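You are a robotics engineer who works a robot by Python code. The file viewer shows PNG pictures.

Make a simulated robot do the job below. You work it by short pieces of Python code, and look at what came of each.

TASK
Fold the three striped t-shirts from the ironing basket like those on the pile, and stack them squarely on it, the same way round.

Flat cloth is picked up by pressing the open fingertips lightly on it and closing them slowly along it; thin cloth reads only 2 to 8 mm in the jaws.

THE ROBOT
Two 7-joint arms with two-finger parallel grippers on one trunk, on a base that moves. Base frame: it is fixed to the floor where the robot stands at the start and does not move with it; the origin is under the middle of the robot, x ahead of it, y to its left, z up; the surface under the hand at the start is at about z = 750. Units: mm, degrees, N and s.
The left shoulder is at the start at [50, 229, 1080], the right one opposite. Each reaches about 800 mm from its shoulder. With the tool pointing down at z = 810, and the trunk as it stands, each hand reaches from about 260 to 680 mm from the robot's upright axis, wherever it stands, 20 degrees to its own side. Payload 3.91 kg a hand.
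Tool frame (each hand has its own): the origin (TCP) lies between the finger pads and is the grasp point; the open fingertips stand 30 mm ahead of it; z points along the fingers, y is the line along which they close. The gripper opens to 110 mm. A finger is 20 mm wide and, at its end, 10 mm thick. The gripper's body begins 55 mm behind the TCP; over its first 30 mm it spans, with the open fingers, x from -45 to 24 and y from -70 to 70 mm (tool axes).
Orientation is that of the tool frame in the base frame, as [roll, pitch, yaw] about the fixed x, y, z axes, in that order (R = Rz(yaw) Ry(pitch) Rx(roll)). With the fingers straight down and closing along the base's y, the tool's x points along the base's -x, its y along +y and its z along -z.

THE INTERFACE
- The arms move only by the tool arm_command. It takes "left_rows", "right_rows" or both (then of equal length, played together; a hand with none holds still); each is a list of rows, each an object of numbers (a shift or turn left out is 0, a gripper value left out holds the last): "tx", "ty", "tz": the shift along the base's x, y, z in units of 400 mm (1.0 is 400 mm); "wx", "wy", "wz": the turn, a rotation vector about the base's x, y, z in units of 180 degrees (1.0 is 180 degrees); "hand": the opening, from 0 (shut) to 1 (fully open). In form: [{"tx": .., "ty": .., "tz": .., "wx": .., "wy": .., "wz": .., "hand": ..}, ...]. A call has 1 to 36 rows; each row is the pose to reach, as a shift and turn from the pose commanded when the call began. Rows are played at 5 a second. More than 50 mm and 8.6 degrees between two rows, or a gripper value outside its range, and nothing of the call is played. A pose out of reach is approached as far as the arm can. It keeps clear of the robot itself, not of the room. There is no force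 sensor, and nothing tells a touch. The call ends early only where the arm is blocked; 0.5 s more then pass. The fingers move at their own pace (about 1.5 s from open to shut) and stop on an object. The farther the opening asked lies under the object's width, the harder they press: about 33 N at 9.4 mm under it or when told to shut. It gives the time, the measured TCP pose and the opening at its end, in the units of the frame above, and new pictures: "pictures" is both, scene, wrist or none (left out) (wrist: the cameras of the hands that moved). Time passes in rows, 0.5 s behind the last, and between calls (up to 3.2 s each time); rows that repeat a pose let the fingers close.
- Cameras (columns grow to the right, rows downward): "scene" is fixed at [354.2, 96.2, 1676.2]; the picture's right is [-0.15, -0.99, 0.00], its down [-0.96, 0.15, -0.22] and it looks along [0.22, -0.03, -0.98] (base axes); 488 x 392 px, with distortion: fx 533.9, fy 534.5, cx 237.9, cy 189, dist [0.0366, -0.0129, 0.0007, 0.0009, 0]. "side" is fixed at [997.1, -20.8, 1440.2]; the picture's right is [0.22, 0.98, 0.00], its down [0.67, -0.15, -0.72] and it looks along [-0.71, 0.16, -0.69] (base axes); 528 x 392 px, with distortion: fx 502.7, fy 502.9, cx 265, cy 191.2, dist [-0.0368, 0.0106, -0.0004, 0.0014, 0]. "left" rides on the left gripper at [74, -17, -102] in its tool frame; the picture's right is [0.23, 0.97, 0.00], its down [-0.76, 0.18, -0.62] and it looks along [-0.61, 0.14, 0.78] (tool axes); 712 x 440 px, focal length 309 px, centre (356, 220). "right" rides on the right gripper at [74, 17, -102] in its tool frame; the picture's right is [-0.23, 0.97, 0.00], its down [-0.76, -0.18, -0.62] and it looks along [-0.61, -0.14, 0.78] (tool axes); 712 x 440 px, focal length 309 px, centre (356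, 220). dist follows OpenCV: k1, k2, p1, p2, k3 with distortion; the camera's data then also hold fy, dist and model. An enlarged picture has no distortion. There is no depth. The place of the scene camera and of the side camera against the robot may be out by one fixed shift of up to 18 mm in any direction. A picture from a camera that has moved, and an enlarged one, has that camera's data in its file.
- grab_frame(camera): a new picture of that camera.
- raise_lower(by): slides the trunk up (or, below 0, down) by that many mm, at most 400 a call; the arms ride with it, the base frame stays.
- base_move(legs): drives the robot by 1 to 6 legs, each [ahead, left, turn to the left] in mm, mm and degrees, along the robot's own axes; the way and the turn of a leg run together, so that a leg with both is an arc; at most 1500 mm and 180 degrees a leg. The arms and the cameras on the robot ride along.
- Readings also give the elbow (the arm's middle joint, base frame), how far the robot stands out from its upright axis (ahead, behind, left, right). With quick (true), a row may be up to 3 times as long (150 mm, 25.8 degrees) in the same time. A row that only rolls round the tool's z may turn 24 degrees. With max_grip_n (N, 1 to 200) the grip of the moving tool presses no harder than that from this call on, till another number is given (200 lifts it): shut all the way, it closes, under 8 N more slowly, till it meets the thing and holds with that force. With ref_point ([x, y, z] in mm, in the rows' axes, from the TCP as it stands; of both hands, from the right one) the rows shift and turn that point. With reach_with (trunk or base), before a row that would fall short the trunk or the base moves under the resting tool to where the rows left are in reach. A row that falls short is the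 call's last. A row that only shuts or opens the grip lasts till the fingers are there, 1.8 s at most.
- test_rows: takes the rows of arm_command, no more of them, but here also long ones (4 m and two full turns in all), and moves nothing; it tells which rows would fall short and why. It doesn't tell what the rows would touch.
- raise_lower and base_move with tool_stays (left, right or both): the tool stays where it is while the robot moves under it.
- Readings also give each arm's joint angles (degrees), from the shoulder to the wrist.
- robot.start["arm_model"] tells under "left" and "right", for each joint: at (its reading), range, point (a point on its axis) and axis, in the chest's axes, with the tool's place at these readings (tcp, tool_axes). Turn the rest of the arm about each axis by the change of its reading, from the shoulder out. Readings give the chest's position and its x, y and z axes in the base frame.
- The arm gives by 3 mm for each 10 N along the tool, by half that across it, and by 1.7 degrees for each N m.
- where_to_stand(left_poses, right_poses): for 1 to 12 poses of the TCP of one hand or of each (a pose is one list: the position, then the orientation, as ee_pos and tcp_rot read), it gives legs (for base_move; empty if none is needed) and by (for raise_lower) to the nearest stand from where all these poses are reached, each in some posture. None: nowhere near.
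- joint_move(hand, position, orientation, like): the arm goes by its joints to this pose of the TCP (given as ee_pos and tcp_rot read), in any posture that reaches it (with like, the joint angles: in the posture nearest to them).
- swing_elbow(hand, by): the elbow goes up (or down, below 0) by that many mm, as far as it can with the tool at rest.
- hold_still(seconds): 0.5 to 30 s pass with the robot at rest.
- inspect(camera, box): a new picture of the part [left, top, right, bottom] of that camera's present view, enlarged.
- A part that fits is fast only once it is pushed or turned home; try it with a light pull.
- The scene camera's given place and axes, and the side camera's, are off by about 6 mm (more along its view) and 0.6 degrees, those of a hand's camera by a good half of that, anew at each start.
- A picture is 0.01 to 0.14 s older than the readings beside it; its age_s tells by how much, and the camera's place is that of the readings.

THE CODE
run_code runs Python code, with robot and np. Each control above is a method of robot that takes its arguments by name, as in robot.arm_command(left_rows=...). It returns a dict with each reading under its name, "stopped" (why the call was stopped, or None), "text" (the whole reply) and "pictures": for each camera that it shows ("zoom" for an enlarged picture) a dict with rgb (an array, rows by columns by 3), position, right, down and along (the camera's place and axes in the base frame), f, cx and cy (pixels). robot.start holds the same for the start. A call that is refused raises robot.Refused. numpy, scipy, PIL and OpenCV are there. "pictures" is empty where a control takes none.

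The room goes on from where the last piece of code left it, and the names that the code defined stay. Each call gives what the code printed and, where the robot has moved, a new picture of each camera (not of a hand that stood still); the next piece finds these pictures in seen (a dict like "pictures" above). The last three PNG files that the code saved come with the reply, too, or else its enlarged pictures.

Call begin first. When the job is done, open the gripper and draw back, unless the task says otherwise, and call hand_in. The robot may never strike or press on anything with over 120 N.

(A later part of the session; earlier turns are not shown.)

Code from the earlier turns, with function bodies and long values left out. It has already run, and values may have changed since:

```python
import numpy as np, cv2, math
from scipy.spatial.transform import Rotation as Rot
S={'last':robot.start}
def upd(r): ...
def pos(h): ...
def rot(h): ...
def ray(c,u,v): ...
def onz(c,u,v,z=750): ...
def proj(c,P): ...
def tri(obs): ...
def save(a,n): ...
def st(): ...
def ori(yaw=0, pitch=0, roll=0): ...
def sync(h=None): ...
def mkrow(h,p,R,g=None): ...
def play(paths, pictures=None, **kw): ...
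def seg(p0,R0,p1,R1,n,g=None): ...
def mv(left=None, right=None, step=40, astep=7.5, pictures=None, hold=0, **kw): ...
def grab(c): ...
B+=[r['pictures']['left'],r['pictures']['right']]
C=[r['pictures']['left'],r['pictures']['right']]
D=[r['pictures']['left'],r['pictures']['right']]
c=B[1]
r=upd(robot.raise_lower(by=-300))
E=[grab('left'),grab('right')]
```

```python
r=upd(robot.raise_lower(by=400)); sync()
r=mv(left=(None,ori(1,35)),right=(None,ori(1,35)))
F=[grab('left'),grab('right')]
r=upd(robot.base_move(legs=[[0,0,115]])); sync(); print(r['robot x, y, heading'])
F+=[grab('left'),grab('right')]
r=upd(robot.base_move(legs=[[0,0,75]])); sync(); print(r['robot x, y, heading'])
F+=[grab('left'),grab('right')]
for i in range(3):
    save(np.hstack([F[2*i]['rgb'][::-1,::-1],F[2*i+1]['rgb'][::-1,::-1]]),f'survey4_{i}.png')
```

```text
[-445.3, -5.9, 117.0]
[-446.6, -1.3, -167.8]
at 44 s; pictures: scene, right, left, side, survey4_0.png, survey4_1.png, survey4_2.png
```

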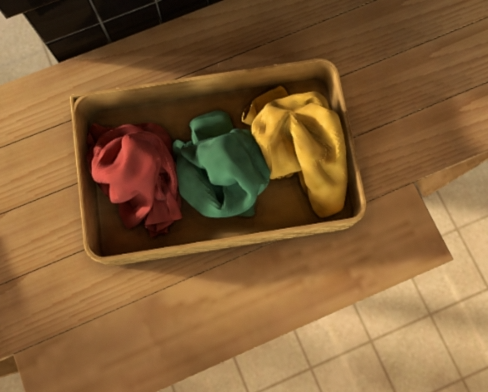

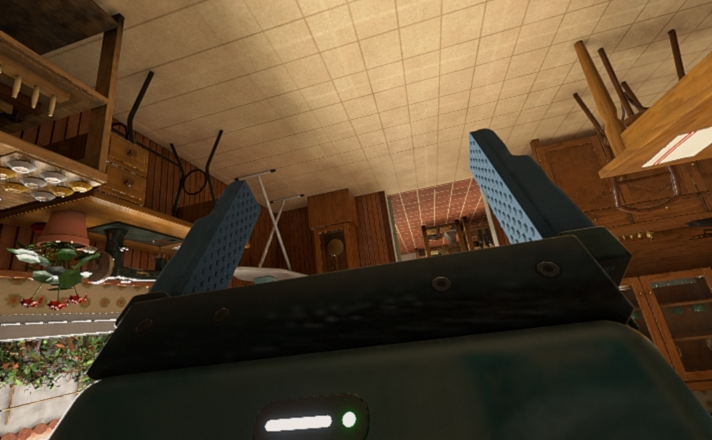

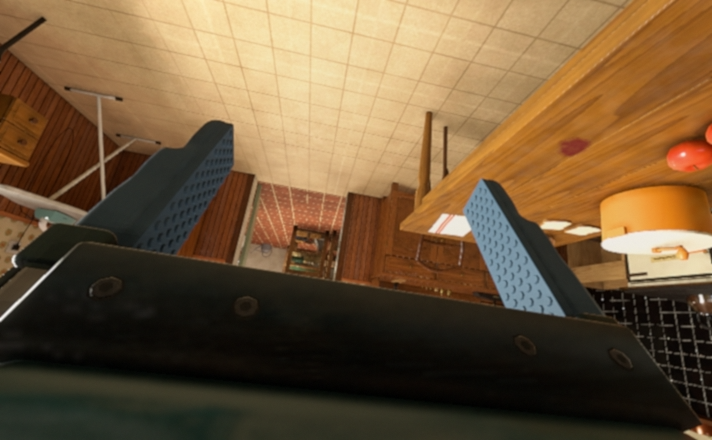

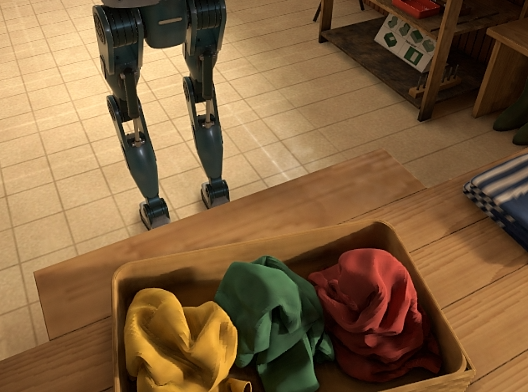

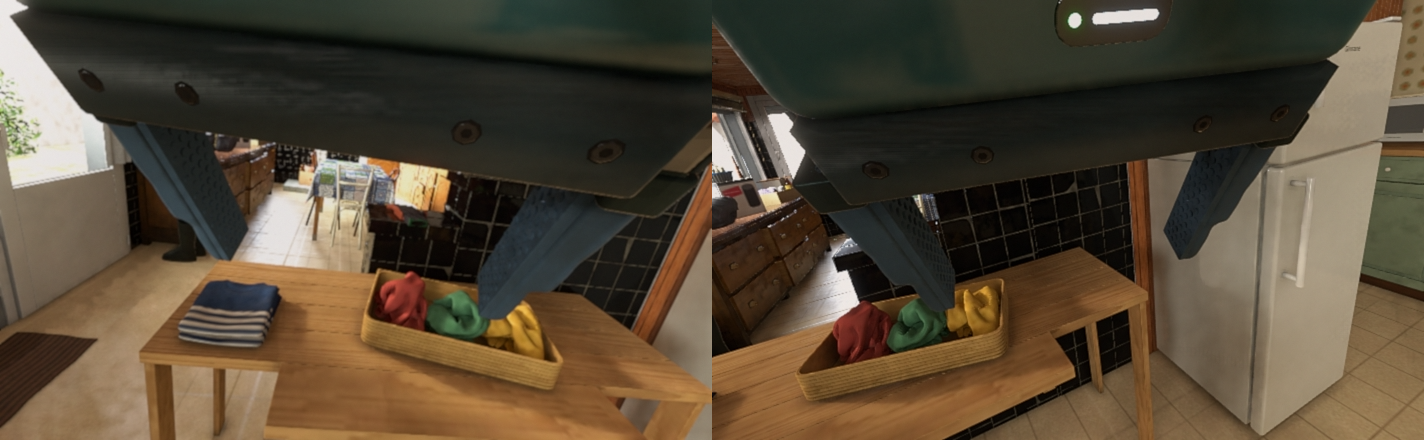

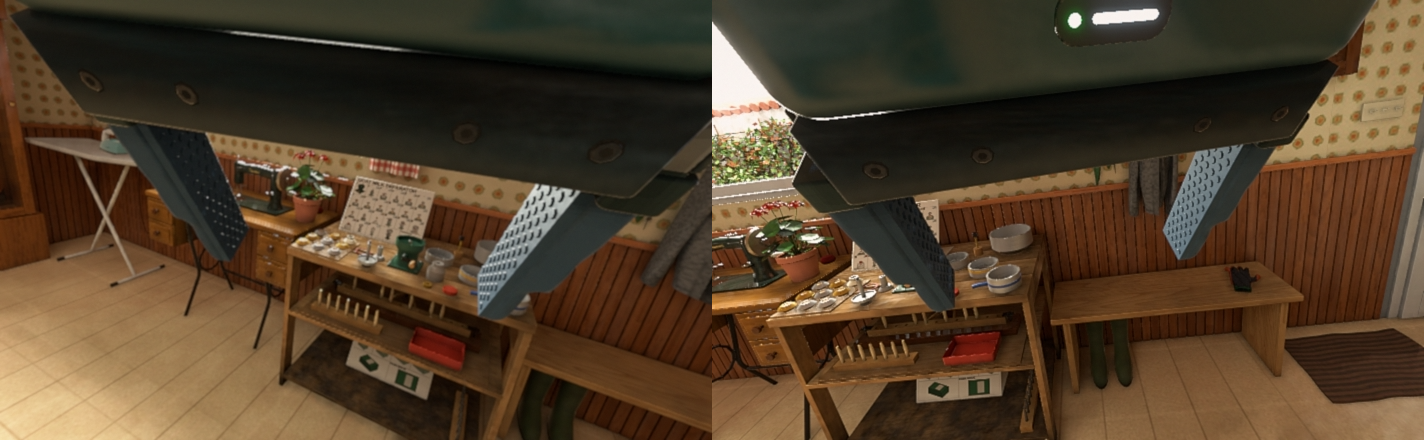

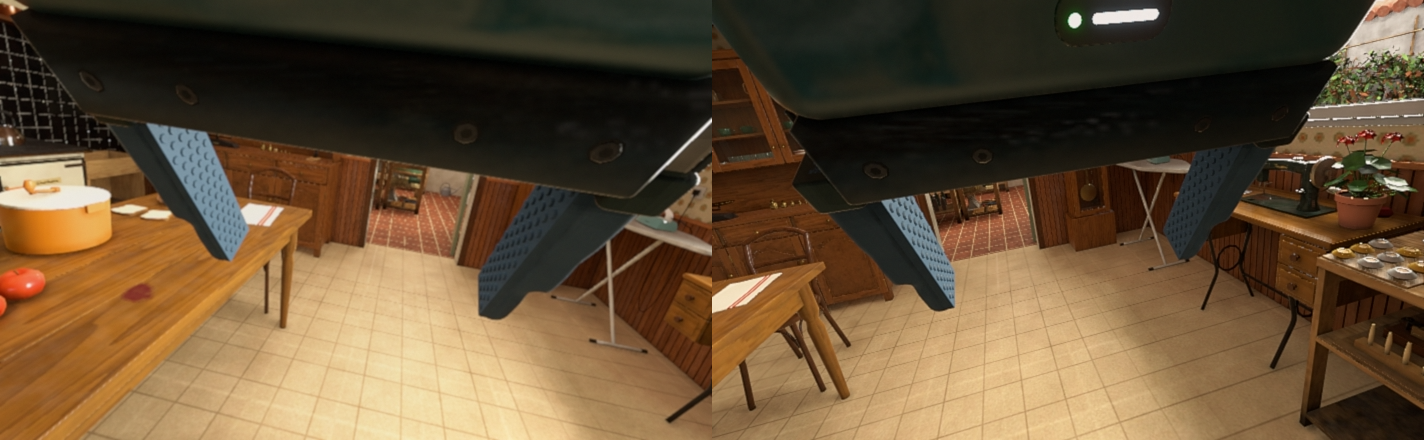

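```python
r=upd(robot.base_move(legs=[[0,0,-35]])); sync(); print(r['robot x, y, heading'])
r=mv(right=(None,Rot.from_euler('z',S['last']['robot x, y, heading'][2],degrees=True)*ori(0,45)))
z1=robot.inspect(camera='right',box=[230,60,500,240])['pictures']['zoom']
save(z1['rgb'][::-1,::-1],'board.png')
r=mv(right=(None,Rot.from_euler('z',S['last']['robot x, y, heading'][2],degrees=True)*ori(0,35)))
hd=S['last']['robot x, y, heading'][2]
r=upd(robot.base_move(legs=[[0,0,15-hd]])); sync(); print(r['robot x, y, heading'])
g=grab('left'); 
uv=proj(g,[[450,660,790],[600,130,800]]); print(uv)
u,v=uv[0]
z2=robot.inspect(camera='left',box=[int(u-90),int(max(0,v-60)),int(u+90),int(max(0,v-60))+120])['pictures']['zoom']
save(z2['rgb'][::-1,::-1],'pile.png')
g=grab('right'); uv=proj(g,[[600,130,800]]); print(uv); u,v=uv[0]
z3=robot.inspect(camera='right',box=[int(u-130),int(max(0,v-80)),int(min(712,u+130)),int(max(0,v-80))+160])['pictures']['zoom']
save(z3['rgb'][::-1,::-1],'basket.png')
```

```text
[-445.0, -3.5, 156.1]
[-447.0, -2.9, 14.3]
[[379.1 142.6]
 [178.5 103.9]]
[[423.8 128.3]]
at 54 s; pictures: scene, right, left, side, board.png, pile.png, basket.png
```

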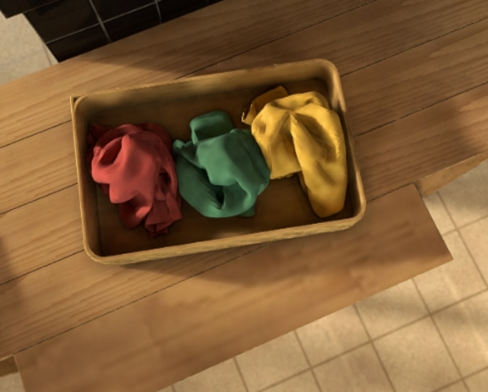

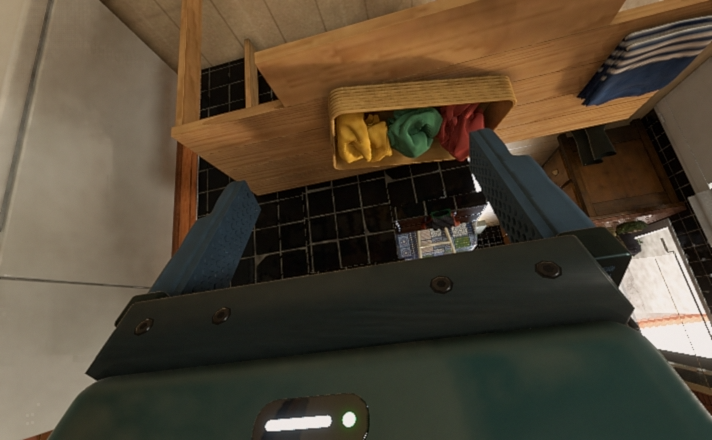

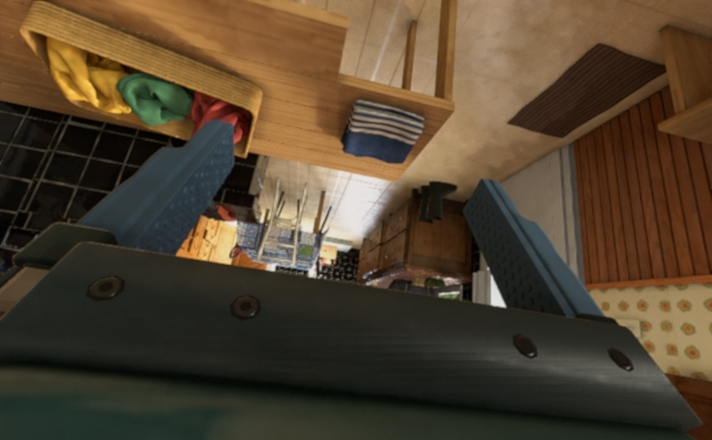

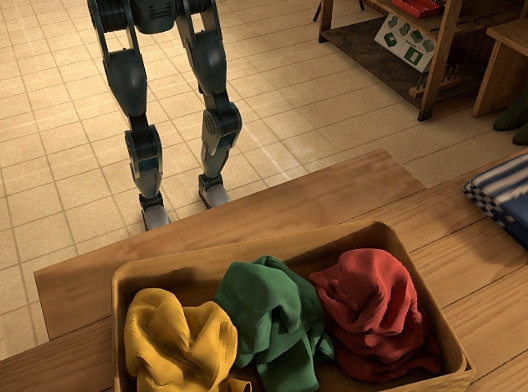

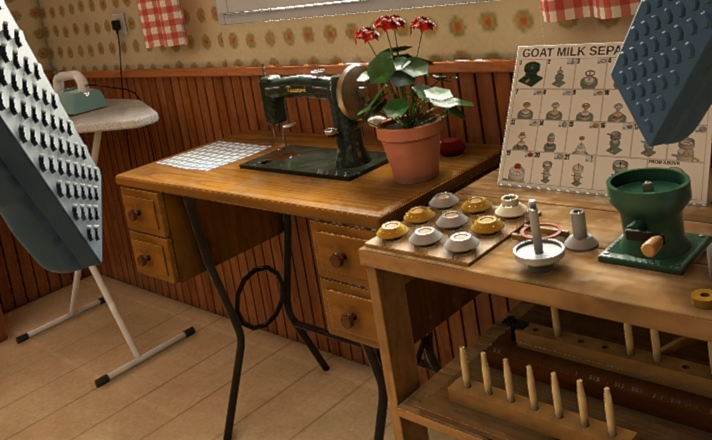

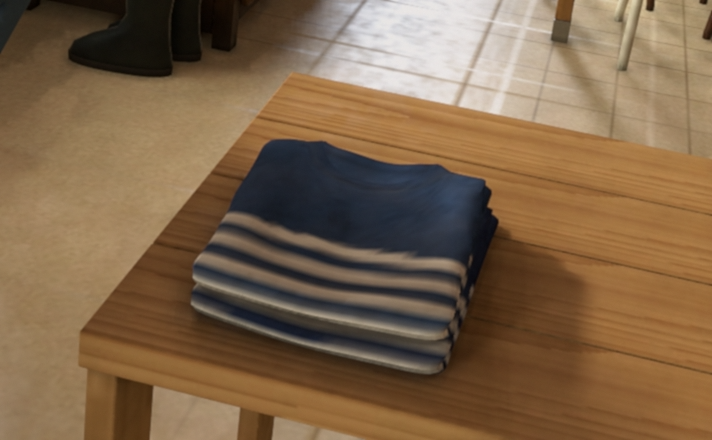

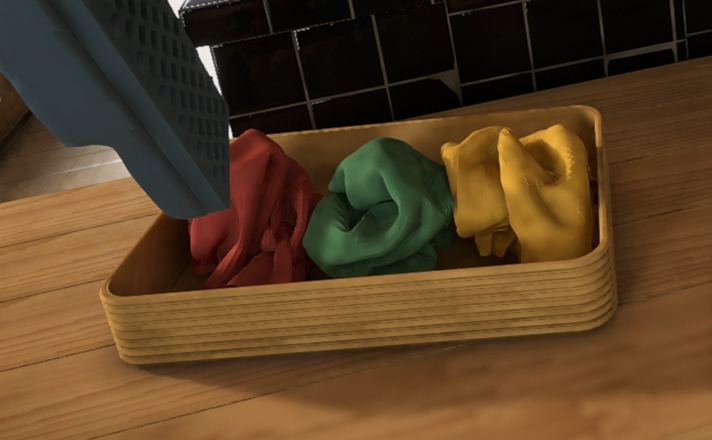

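```python
TH=15.0
def Tm(th=None):
    t=np.radians(TH if th is None else th); return np.array([[np.cos(t),-np.sin(t),0],[np.sin(t),np.cos(t),0],[0,0,1]])
def W(a,b,z=750): return Tm()@np.array([a,b,z],float)      # table frame (a ahead, b left) -> base
def Tb(P): return np.array(P,float)@Tm()                    # base -> table frame
def ortho(c,a0=150,a1=1050,b0=-900,b1=850,z=750,s=0.8,grid=100,name=None):
    aa=a1-np.arange(int((a1-a0)*s))/s; bb=b1-np.arange(int((b1-b0)*s))/s
    Bm,Am=np.meshgrid(bb,aa)
    P=np.stack([Am.ravel(),Bm.ravel(),np.full(Am.size,z)],1)@Tm().T
    uv=proj(c,P).astype(np.float32).reshape(*Am.shape,2)
    im=cv2.remap(np.ascontiguousarray(c['rgb']),uv[...,0],uv[...,1],cv2.INTER_CUBIC)
    if grid:
        ov=im.copy()
        for a in range(int(math.ceil(a0/grid))*grid,int(a1)+1,grid):
            y=int(round((a1-a)*s)); cv2.line(ov,(0,y),(im.shape[1],y),(255,255,255),1)
        for b in range(int(math.ceil(b0/grid))*grid,int(b1)+1,grid):
            x=int(round((b1-b)*s)); cv2.line(ov,(x,0),(x,im.shape[0]),(255,255,255),1)
        im=cv2.addWeighted(im,0.75,ov,0.25,0)
        for a in range(int(math.ceil(a0/grid))*grid,int(a1)+1,grid):
            cv2.putText(im,str(a),(2,int((a1-a)*s)+4),0,0.4,(0,255,255),1,cv2.LINE_AA)
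        for b in range(int(math.ceil(b0/grid))*grid,int(b1)+1,grid):
            cv2.putText(im,str(b),(int((b1-b)*s)-14,12),0,0.4,(0,255,255),1,cv2.LINE_AA)
    if name: save(im,name)
    return im
ortho(seen['scene'],name='o1.png'); ortho(seen['right'],name='o2.png'); ortho(seen['left'],name='o3.png');
```

```text
at 54 s; pictures: o1.png, o2.png, o3.png
```

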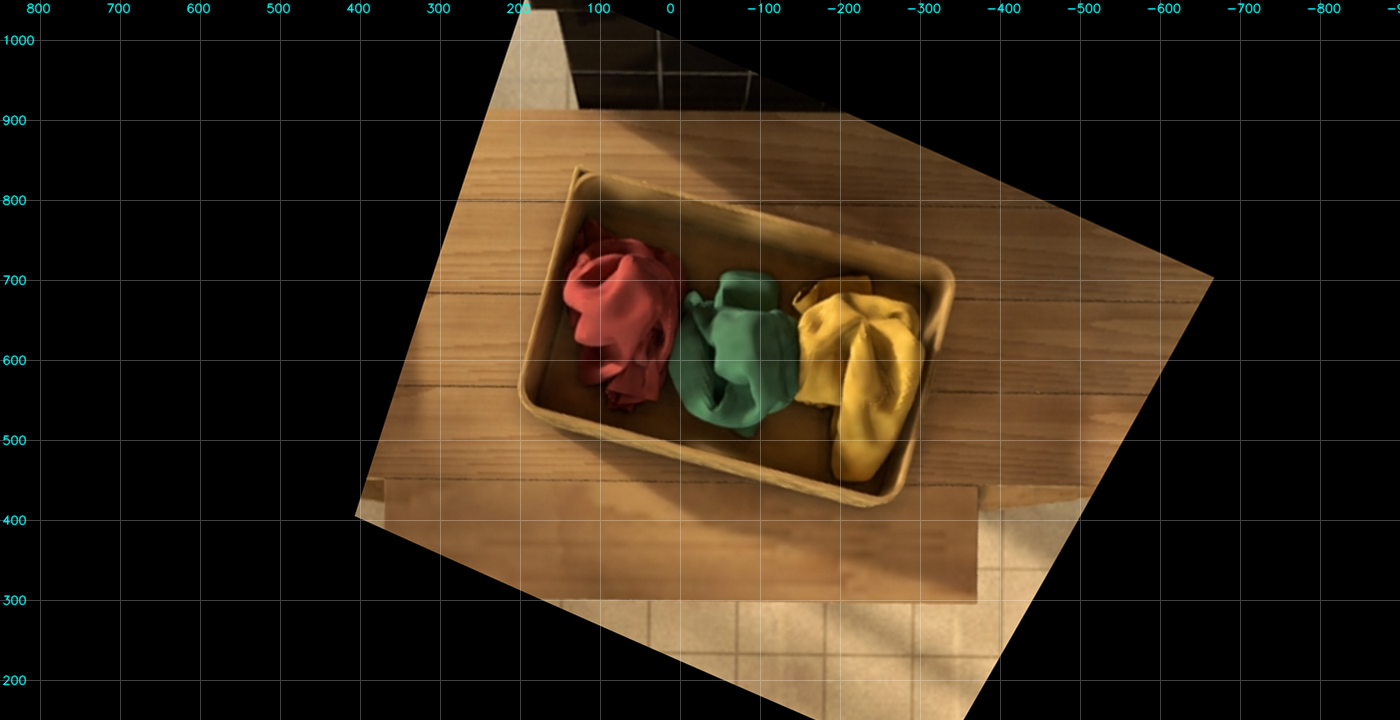

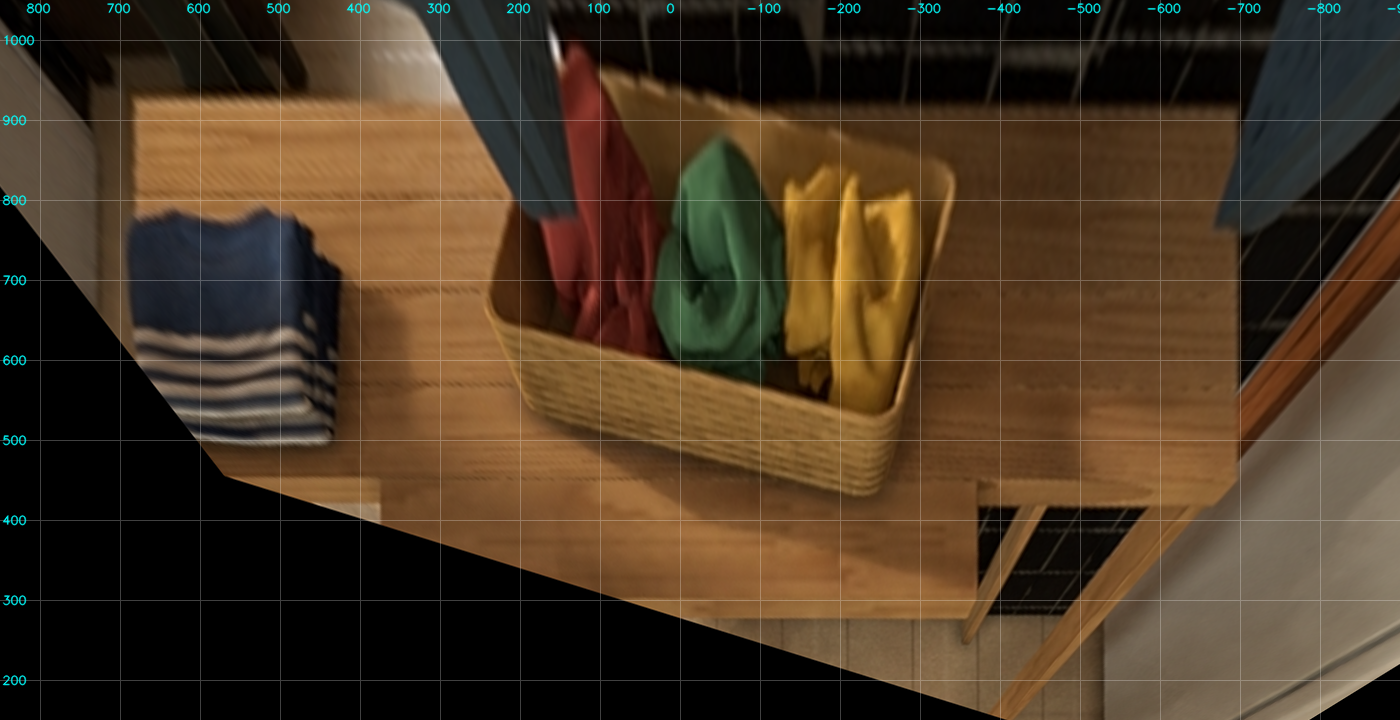

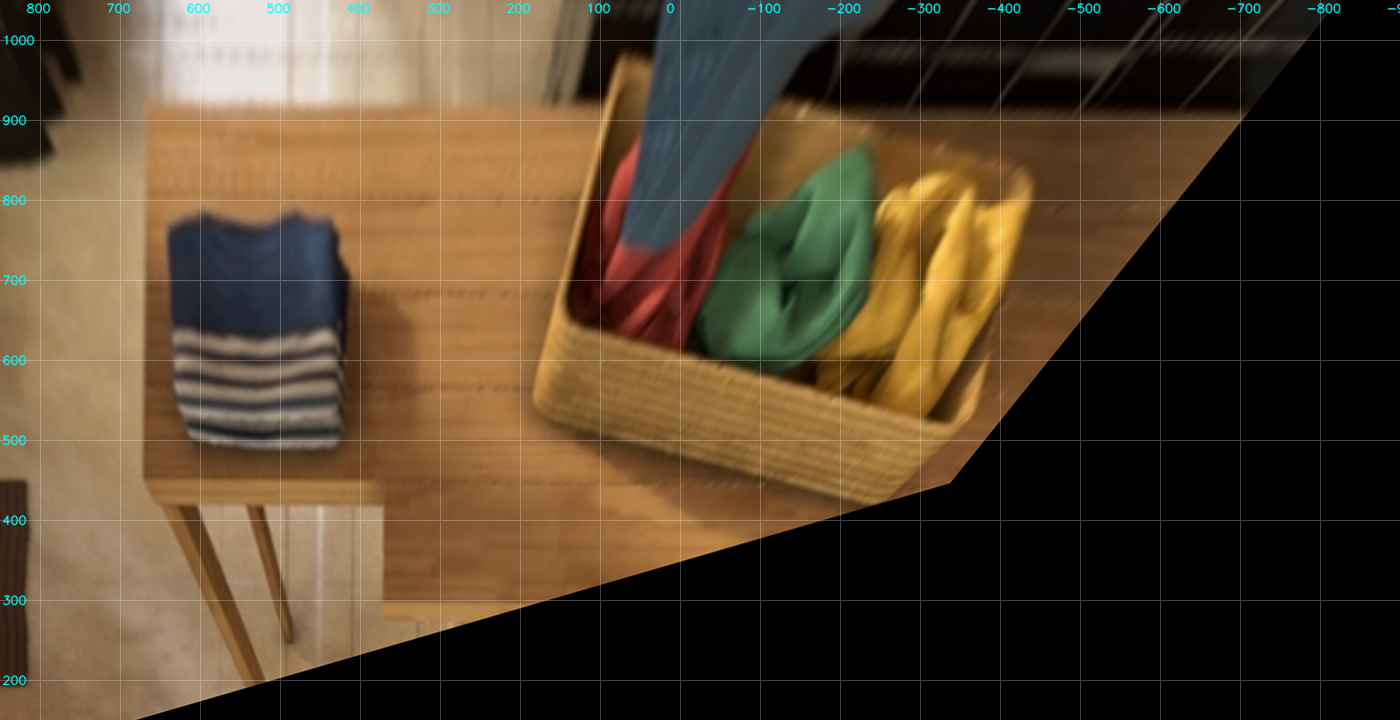

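```python
SC0=seen['scene']; SD0=seen['side']
print('fridge', Tb(onz(E[1],187,140,0)), Tb(onz(E[1],93,183,0)), Tb(onz(E[1],283,200,0)))
print('legs', Tb(onz(E[1],299,115,0)), Tb(onz(E[0],517,46,0)))
print('cam',Tb(seen['right']['position']))
ims=[]
for c in [SC0,D[1],seen['right'],SD0]:
    ims.append(ortho(c,a0=380,a1=880,b0=-400,b1=260,z=830,s=1.0,grid=50))
save(np.vstack([np.hstack(ims[:2]),np.hstack(ims[2:])]),'o1.png')
```

```text
fridge [  369.7 -1128.6     0. ] [  346.7 -1704.9     0. ] [  945.  -1106.4     0. ]
legs [ 487.5 -680.     0. ] [464.5 663.6   0. ]
cam [-172.2 -129.4 1270.5]
at 54 s; pictures: o1.png
```

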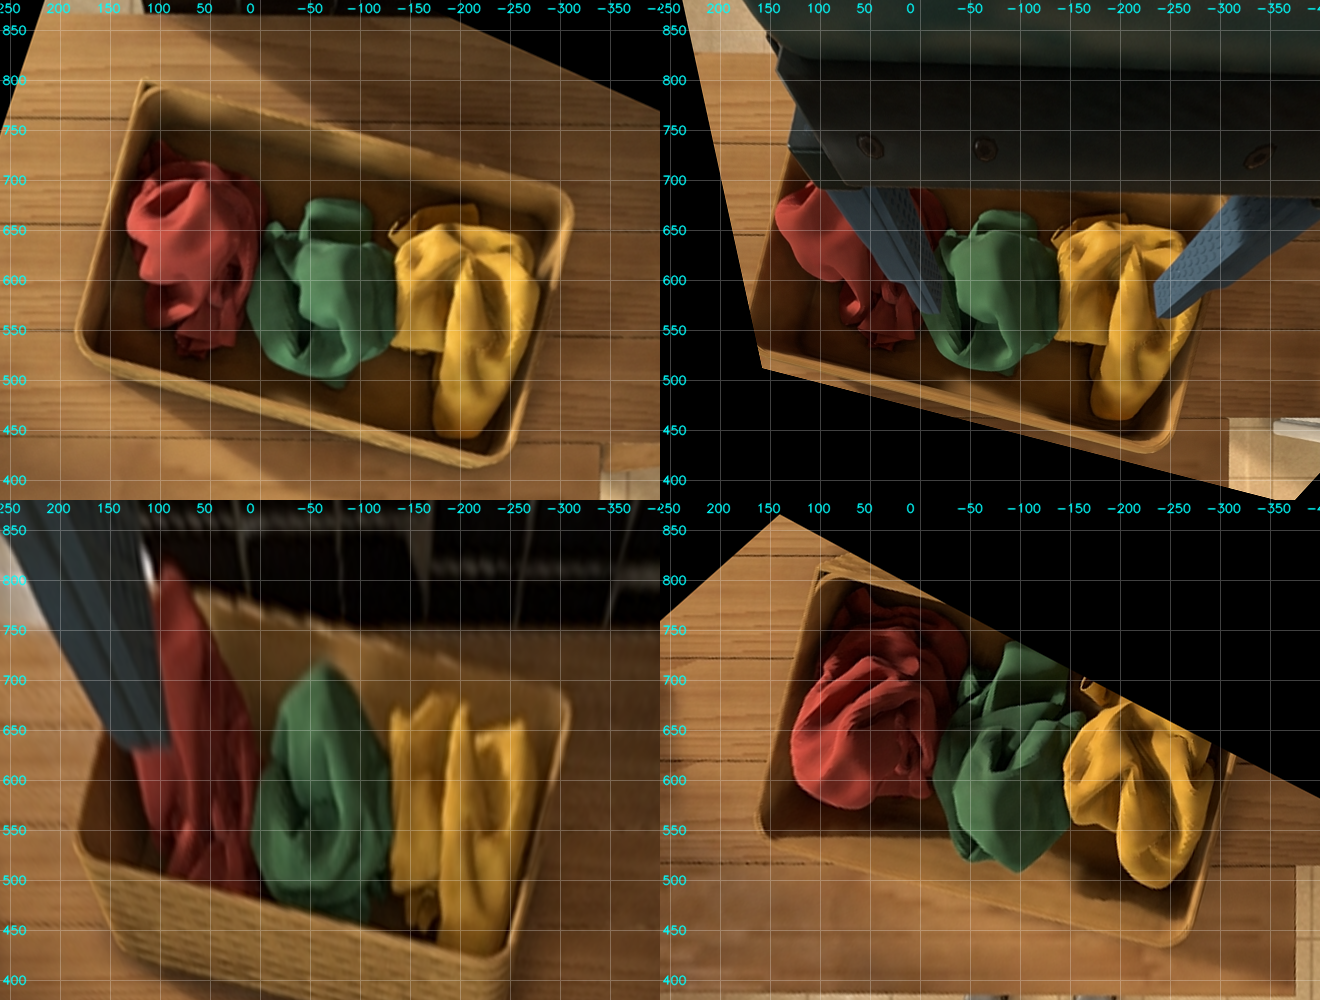

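```python
def basepose(): return np.array(S['last']['robot x, y, heading'],float)
def goto(x,y,hd,**kw):
    X,Y,H=basepose(); h=np.radians(H); dth=(hd-H+180)%360-180
    d=np.array([x-X,y-Y]); loc=np.array([d[0]*np.cos(h)+d[1]*np.sin(h),-d[0]*np.sin(h)+d[1]*np.cos(h)])
    if abs(dth)>0.3:
        t=np.radians(dth); V=np.array([[np.sin(t),-(1-np.cos(t))],[1-np.cos(t),np.sin(t)]])/t
        loc=np.linalg.solve(V,loc)
    r=upd(robot.base_move(legs=[[float(loc[0]),float(loc[1]),float(dth)]],**kw)); sync()
    print('base',basepose(),'table',Tb([*basepose()[:2],0])[:2]); return r
def trunk(z,**kw):
    r=upd(robot.raise_lower(by=float(z-S['last']['chest position'][2]),**kw)); sync(); return r
goto(30,95,0)
H=basepose()[2]
r=mv(left=([500,317,1150],ori(0,10),60),right=([560,-127,1150],ori(0,10),60))
trunk(1100)
r=mv(left=([530,317,930],ori(0,10),60),right=([670,-127,930],ori(0,15),60),pictures='both')
st()
```

```text
base [29.6 96.   0.2] table [53.4 85.1]
clock 62.7
left_ee_pos [527.7, 316.3, 928.9]
left_tcp_rot [180.0, 10.3, -180.0]
left_opening 59.4
left_joint angles [-54.4, 142.7, 43.7, 101.5, 106.6, -57.8, 50.8]
left_elbow [289.7, 503.4, 1239.2]
right_ee_pos [671.6, -130.3, 927.2]
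right_tcp_rot [179.7, 15.1, -180.0]
right_opening 59.8
right_joint angles [103.0, 28.5, -114.1, 62.3, -79.2, 66.9, -147.7]
right_elbow [358.4, -261.5, 1157.6]
robot x, y, heading [30.7, 98.7, 0.4]
chest position [27.8, 96.2, 1100.8]
trunk travel left (down, up) [-320.0, 183.0]
at 63 s; pictures: scene, right, left, side
```

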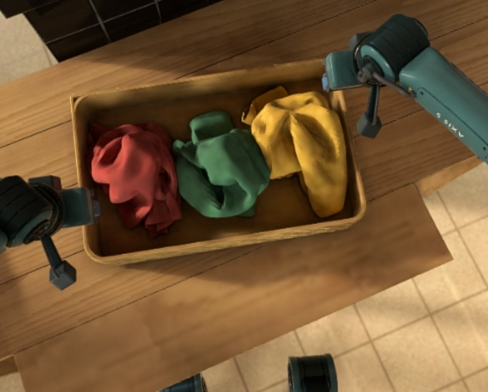

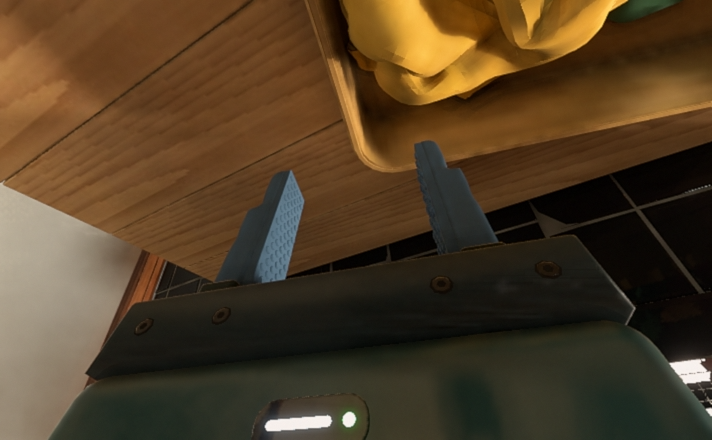

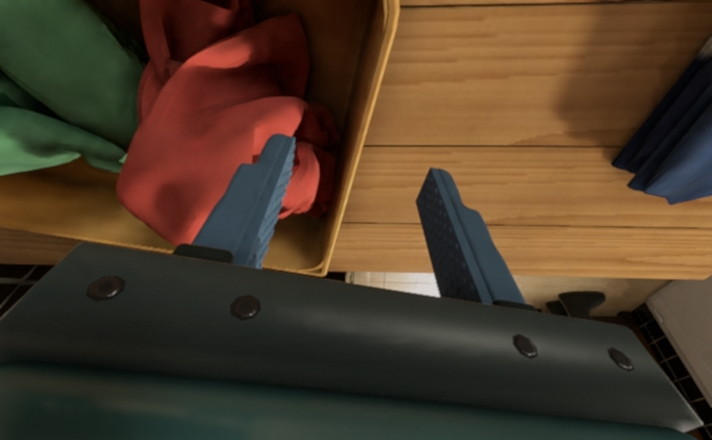

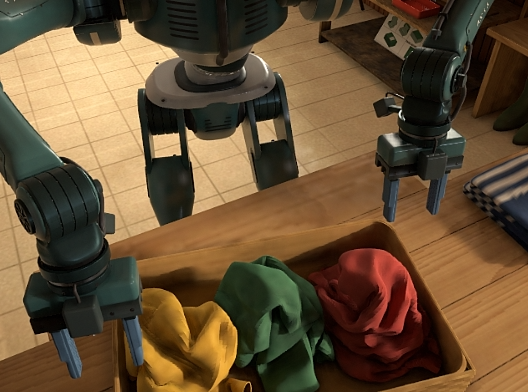

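```python
for u,v in [(392,10),(365,110),(340,200),(325,268)]: print('L',onz(seen['left'],u,v,830))
for u,v in [(312,2),(335,70),(352,130),(385,168)]: print('R',onz(seen['right'],u,v,830))
print(tri([(seen['left'],327,274),(SC0,70,97),(C[0],391,240)]))
```

```text
L [480.6 320.5 830. ]
L [537.6 320.6 830. ]
L [622.9 320.2 830. ]
L [732.5 323.9 830. ]
R [ 626.4 -134.7  830. ]
R [ 661.3 -133.   830. ]
R [ 704.  -133.1  830. ]
R [ 745.5 -116.4  830. ]
(array([742.5, 326.1, 830.8]), [1.770906499143665, 4.045092326031224, 2.3642222150207637])
at 63 s; pictures: none, as the robot has not moved
```

```python
sync()
r=mv(left=([520,320,880],ori(0,10),40),right=([685,-133,880],ori(0,15),40),step=25)
r=mv(left=([520,320,820],ori(0,10),40),right=([688,-133,820],ori(0,15),40),step=15,pictures='wrist')
G=r['pictures']; st()
r=mv(left=(None,None,0),right=(None,None,0),hold=2); st()
save(np.hstack([G['left']['rgb'],G['right']['rgb']]),'g.png')
```

```text
clock 65.2
left_ee_pos [520.9, 320.0, 821.0]
left_tcp_rot [179.9, 9.7, 179.9]
left_opening 40.4
left_joint angles [-65.9, 145.7, 38.2, 100.2, 96.6, -45.6, 57.4]
left_elbow [324.3, 490.6, 1190.1]
right_ee_pos [687.1, -130.1, 820.0]
right_tcp_rot [-179.8, 14.8, -180.0]
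right_opening 39.5
right_joint angles [91.5, 22.8, -116.8, 51.3, -79.3, 57.6, -151.4]
right_elbow [373.6, -237.3, 1097.3]
robot x, y, heading [30.7, 98.7, 0.4]
chest position [27.7, 96.0, 1099.0]
trunk travel left (down, up) [-320.0, 183.0]
clock 66.7
left_ee_pos [520.7, 320.2, 821.1]
left_tcp_rot [-180.0, 9.6, -179.7]
left_opening 6.1
left_joint angles [-65.8, 145.6, 38.2, 100.3, 96.6, -45.6, 57.7]
left_elbow [324.3, 490.6, 1190.1]
right_ee_pos [686.6, -130.8, 820.9]
right_tcp_rot [-179.9, 14.7, -179.8]
right_opening 5.9
right_joint angles [91.5, 23.0, -116.7, 51.3, -79.2, 57.6, -152.0]
right_elbow [371.9, -237.9, 1094.8]
robot x, y, heading [30.7, 98.7, 0.4]
chest position [27.7, 95.8, 1099.0]
trunk travel left (down, up) [-320.0, 183.0]
at 67 s; pictures: scene, right, left, side, g.png
```

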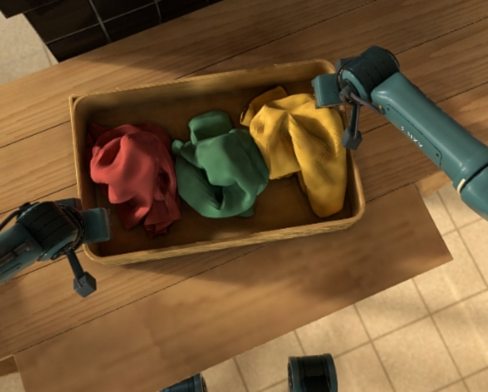

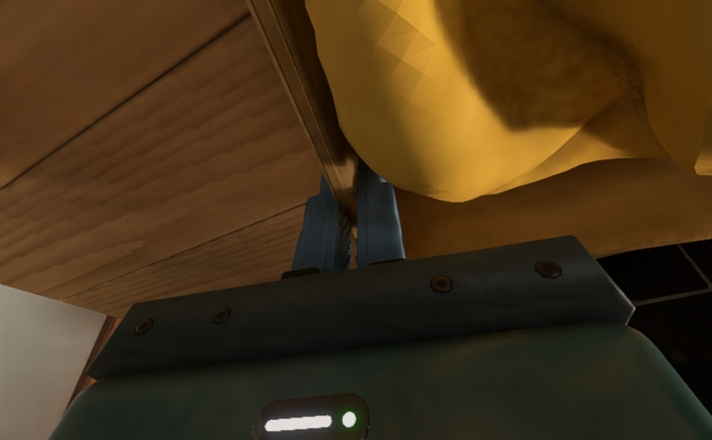

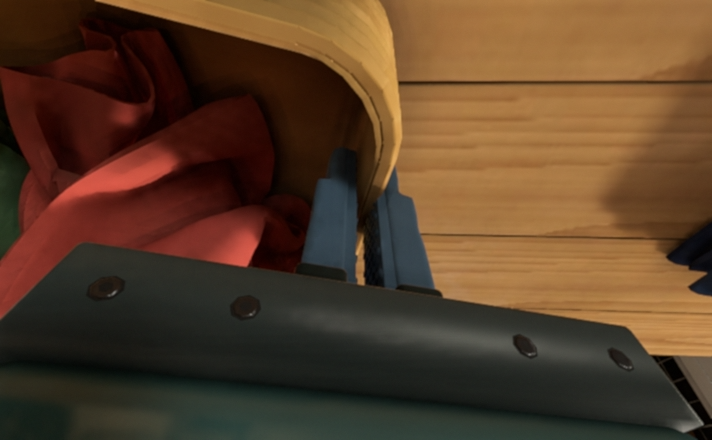

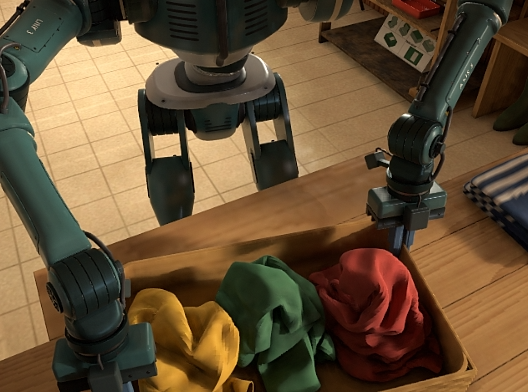

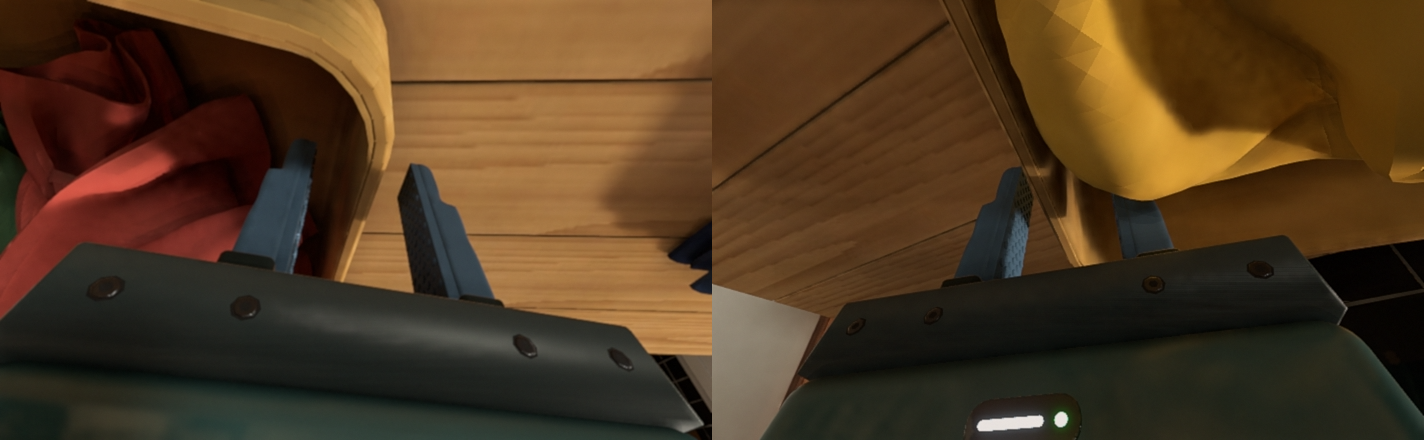

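```python
BASK0=dict(left=pos('left').copy(),right=pos('right').copy(),base=basepose().copy())
import time; t0=time.time()
r=upd(robot.raise_lower(by=40)); sync(); print(pos('left'),pos('right'),r['left_opening'],r['right_opening'])
p=W(75,-540); goto(p[0],p[1],15); st(); print(time.time()-t0)
```

```text
[521.8 321.5 860. ] [ 689.4 -130.6  858.6] 6.1 5.9
Traceback (most recent call last):
  File "code15", line 5, in <module>
    p=W(75,-540); goto(p[0],p[1],15); st(); print(time.time()-t0)
                  ~~~~^^^^^^^^^^^^^^
  File "code12", line 9, in goto
    r=upd(robot.base_move(legs=[[float(loc[0]),float(loc[1]),float(dth)]],**kw)); sync()
          ~~~~~~~~~~~~~~~^^^^^^^^^^^^^^^^^^^^^^^^^^^^^^^^^^^^^^^^^^^^^^^^^^^^^^
Refused: the controller broke the call off; the robot may have moved
at 86 s; pictures: scene, right, left, side
```

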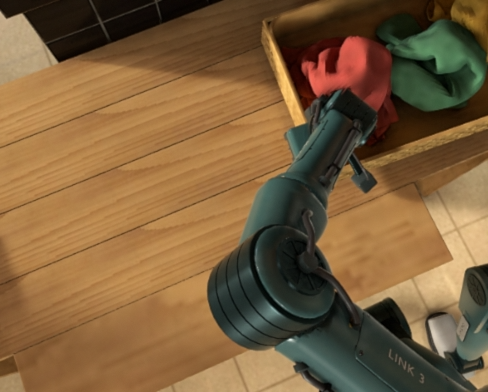

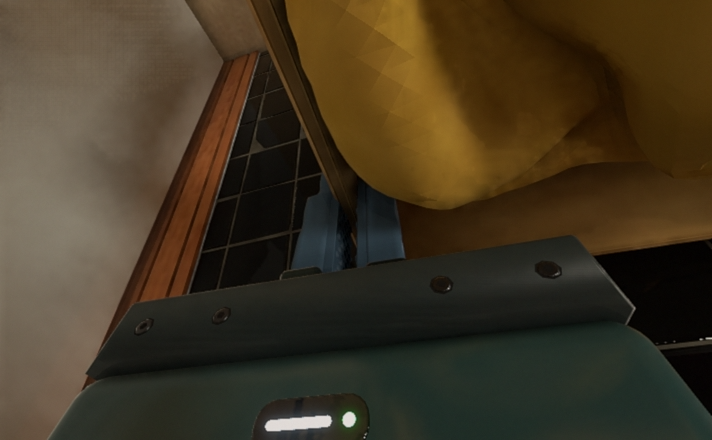

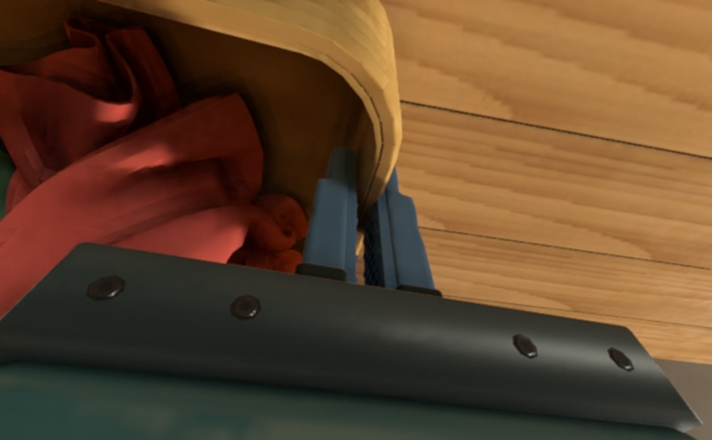

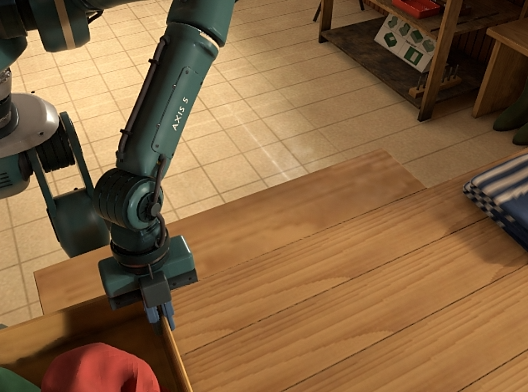

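```python
print(time.time()-t0); t0=time.time()
r=upd(robot.hold_still(seconds=0.5)); sync(); st(); print(time.time()-t0)
print(Tb([*basepose()[:2],0]),Tb(pos('left')),Tb(pos('right')))
```

```text
545.403505563736
clock 87.1
left_ee_pos [595.9, -68.0, 861.4]
left_tcp_rot [179.9, 9.4, -168.8]
left_opening 6.1
left_joint angles [-66.2, 145.1, 38.8, 100.3, 96.2, -46.2, 57.7]
left_elbow [367.0, 63.6, 1229.9]
right_ee_pos [844.8, -481.4, 860.1]
right_tcp_rot [180.0, 14.6, -168.7]
right_opening 5.9
right_joint angles [91.4, 22.9, -116.9, 51.2, -78.9, 57.5, -152.2]
right_elbow [553.1, -644.4, 1136.1]
robot x, y, heading [153.0, -381.9, 10.9]
chest position [154.5, -381.8, 1139.5]
trunk travel left (down, up) [-360.0, 143.0]
22.632092714309692
[  48.9 -408.5    0. ] [ 558.  -219.9  861.4] [ 691.4 -683.6  860.1]
at 87 s; pictures: scene, side
```

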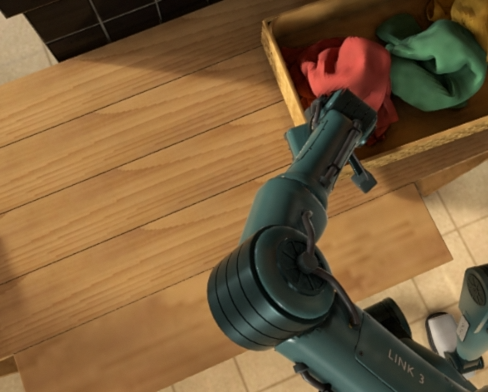

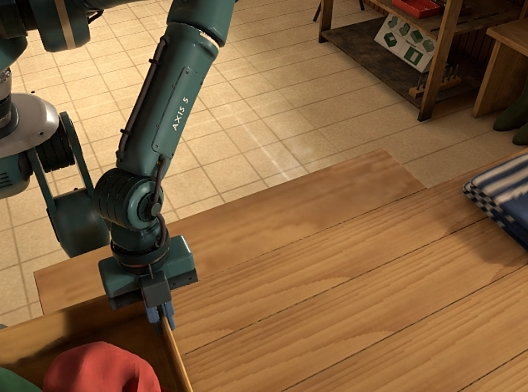

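```python
t0=time.time()
p=W(55,-535); goto(p[0],p[1],15); print(time.time()-t0)
dz=820.5-(pos('left')[2]+pos('right')[2])/2
r=upd(robot.raise_lower(by=float(dz))); sync(); print(pos('left'),pos('right'),time.time()-t0)
BASK1=dict(left=pos('left').copy(),right=pos('right').copy(),base=basepose().copy())
r=mv(left=(None,None,30),right=(None,None,30))
r=mv(left=(pos('left')+[0,0,130],None,30),right=(pos('right')+[0,0,130],None,30),step=45)
st(); print(time.time()-t0); print(Tb(BASK1['left']),Tb(BASK1['right']))
```

```text
base [ 193.1 -505.1   15.3] table [  55.8 -537.9]
38.59188103675842
[ 611.1 -156.7  821.9] [ 888.6 -551.6  821.3] 77.55473136901855
clock 93.0
left_ee_pos [608.6, -158.0, 951.0]
left_tcp_rot [-179.9, 9.7, -164.6]
left_opening 30.1
left_joint angles [-50.8, 141.4, 43.9, 102.6, 109.1, -60.9, 49.8]
left_elbow [330.7, -35.6, 1246.2]
right_ee_pos [884.9, -549.5, 950.7]
right_tcp_rot [-179.9, 14.7, -164.7]
right_opening 29.8
right_joint angles [104.0, 25.3, -113.1, 55.7, -76.8, 70.5, -151.9]
right_elbow [603.3, -750.3, 1160.9]
robot x, y, heading [193.3, -505.4, 15.3]
chest position [192.5, -500.5, 1099.1]
trunk travel left (down, up) [-319.0, 184.0]
130.38481450080872
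[ 549.7 -309.5  821.9] [ 715.6 -762.8  821.3]
at 93 s; pictures: scene, right, left, side
```

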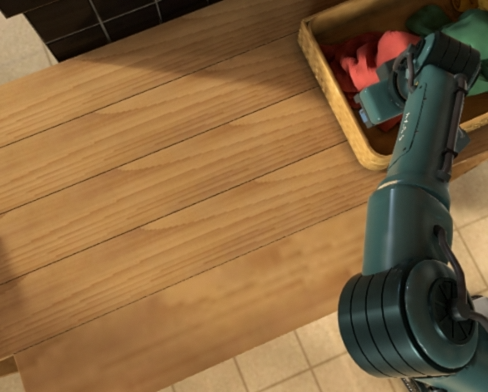

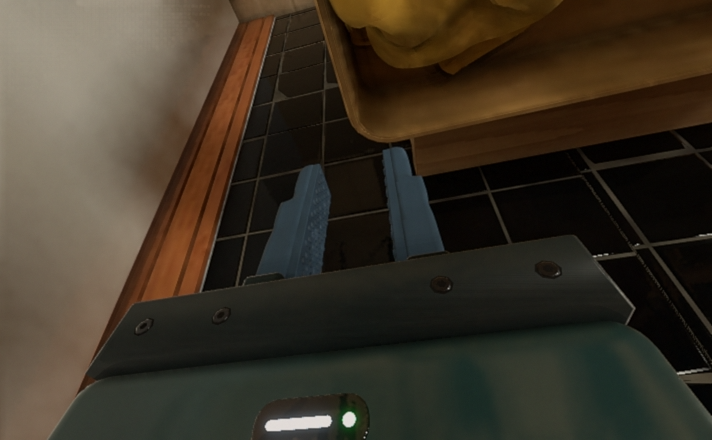

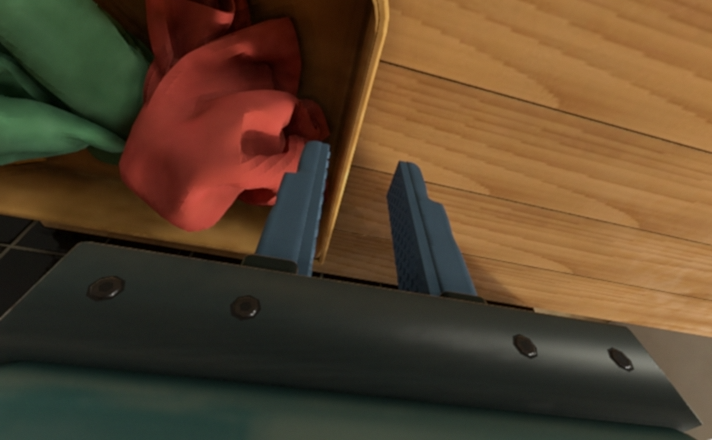

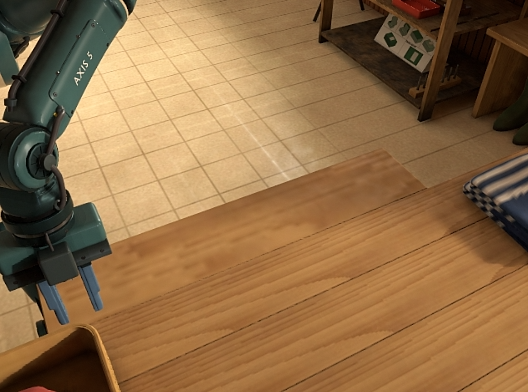

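```python
t0=time.time()
def O(yaw=0,pitch=0,roll=0): return ori(yaw+TH,pitch,roll)
r=mv(left=(W(480,-290,1080),O(0,0),110),right=(W(520,-770,1080),O(0,0),110),step=48); print(time.time()-t0)
trunk(1200); print(time.time()-t0)
p=W(-60,-538); goto(p[0],p[1],15); print(time.time()-t0)
p=W(-60,0); goto(p[0],p[1],15); print(time.time()-t0)
st()
```

```text
2.3020682334899902
3.6534974575042725
base [  83.8 -528.5   14.9] table [ -55.8 -532.2]
6.690536737442017
base [-60.8  -5.   14.1] table [-60.   10.9]
11.119118452072144
clock 103.1
left_ee_pos [292.5, 335.1, 1179.3]
left_tcp_rot [180.0, 0.0, -165.8]
left_opening 109.4
left_joint angles [-35.6, 135.4, 49.5, 102.7, 125.4, -85.8, 43.1]
left_elbow [20.0, 466.9, 1379.3]
right_ee_pos [448.7, -118.9, 1183.3]
right_tcp_rot [179.9, 0.0, -166.0]
right_opening 109.7
right_joint angles [128.2, 44.7, -111.9, 93.1, -63.3, 94.8, -135.4]
right_elbow [278.9, -364.7, 1338.0]
robot x, y, heading [-60.8, -5.0, 14.1]
chest position [-59.8, -3.5, 1197.9]
trunk travel left (down, up) [-418.0, 85.0]
at 103 s; pictures: scene, right, left, side
```

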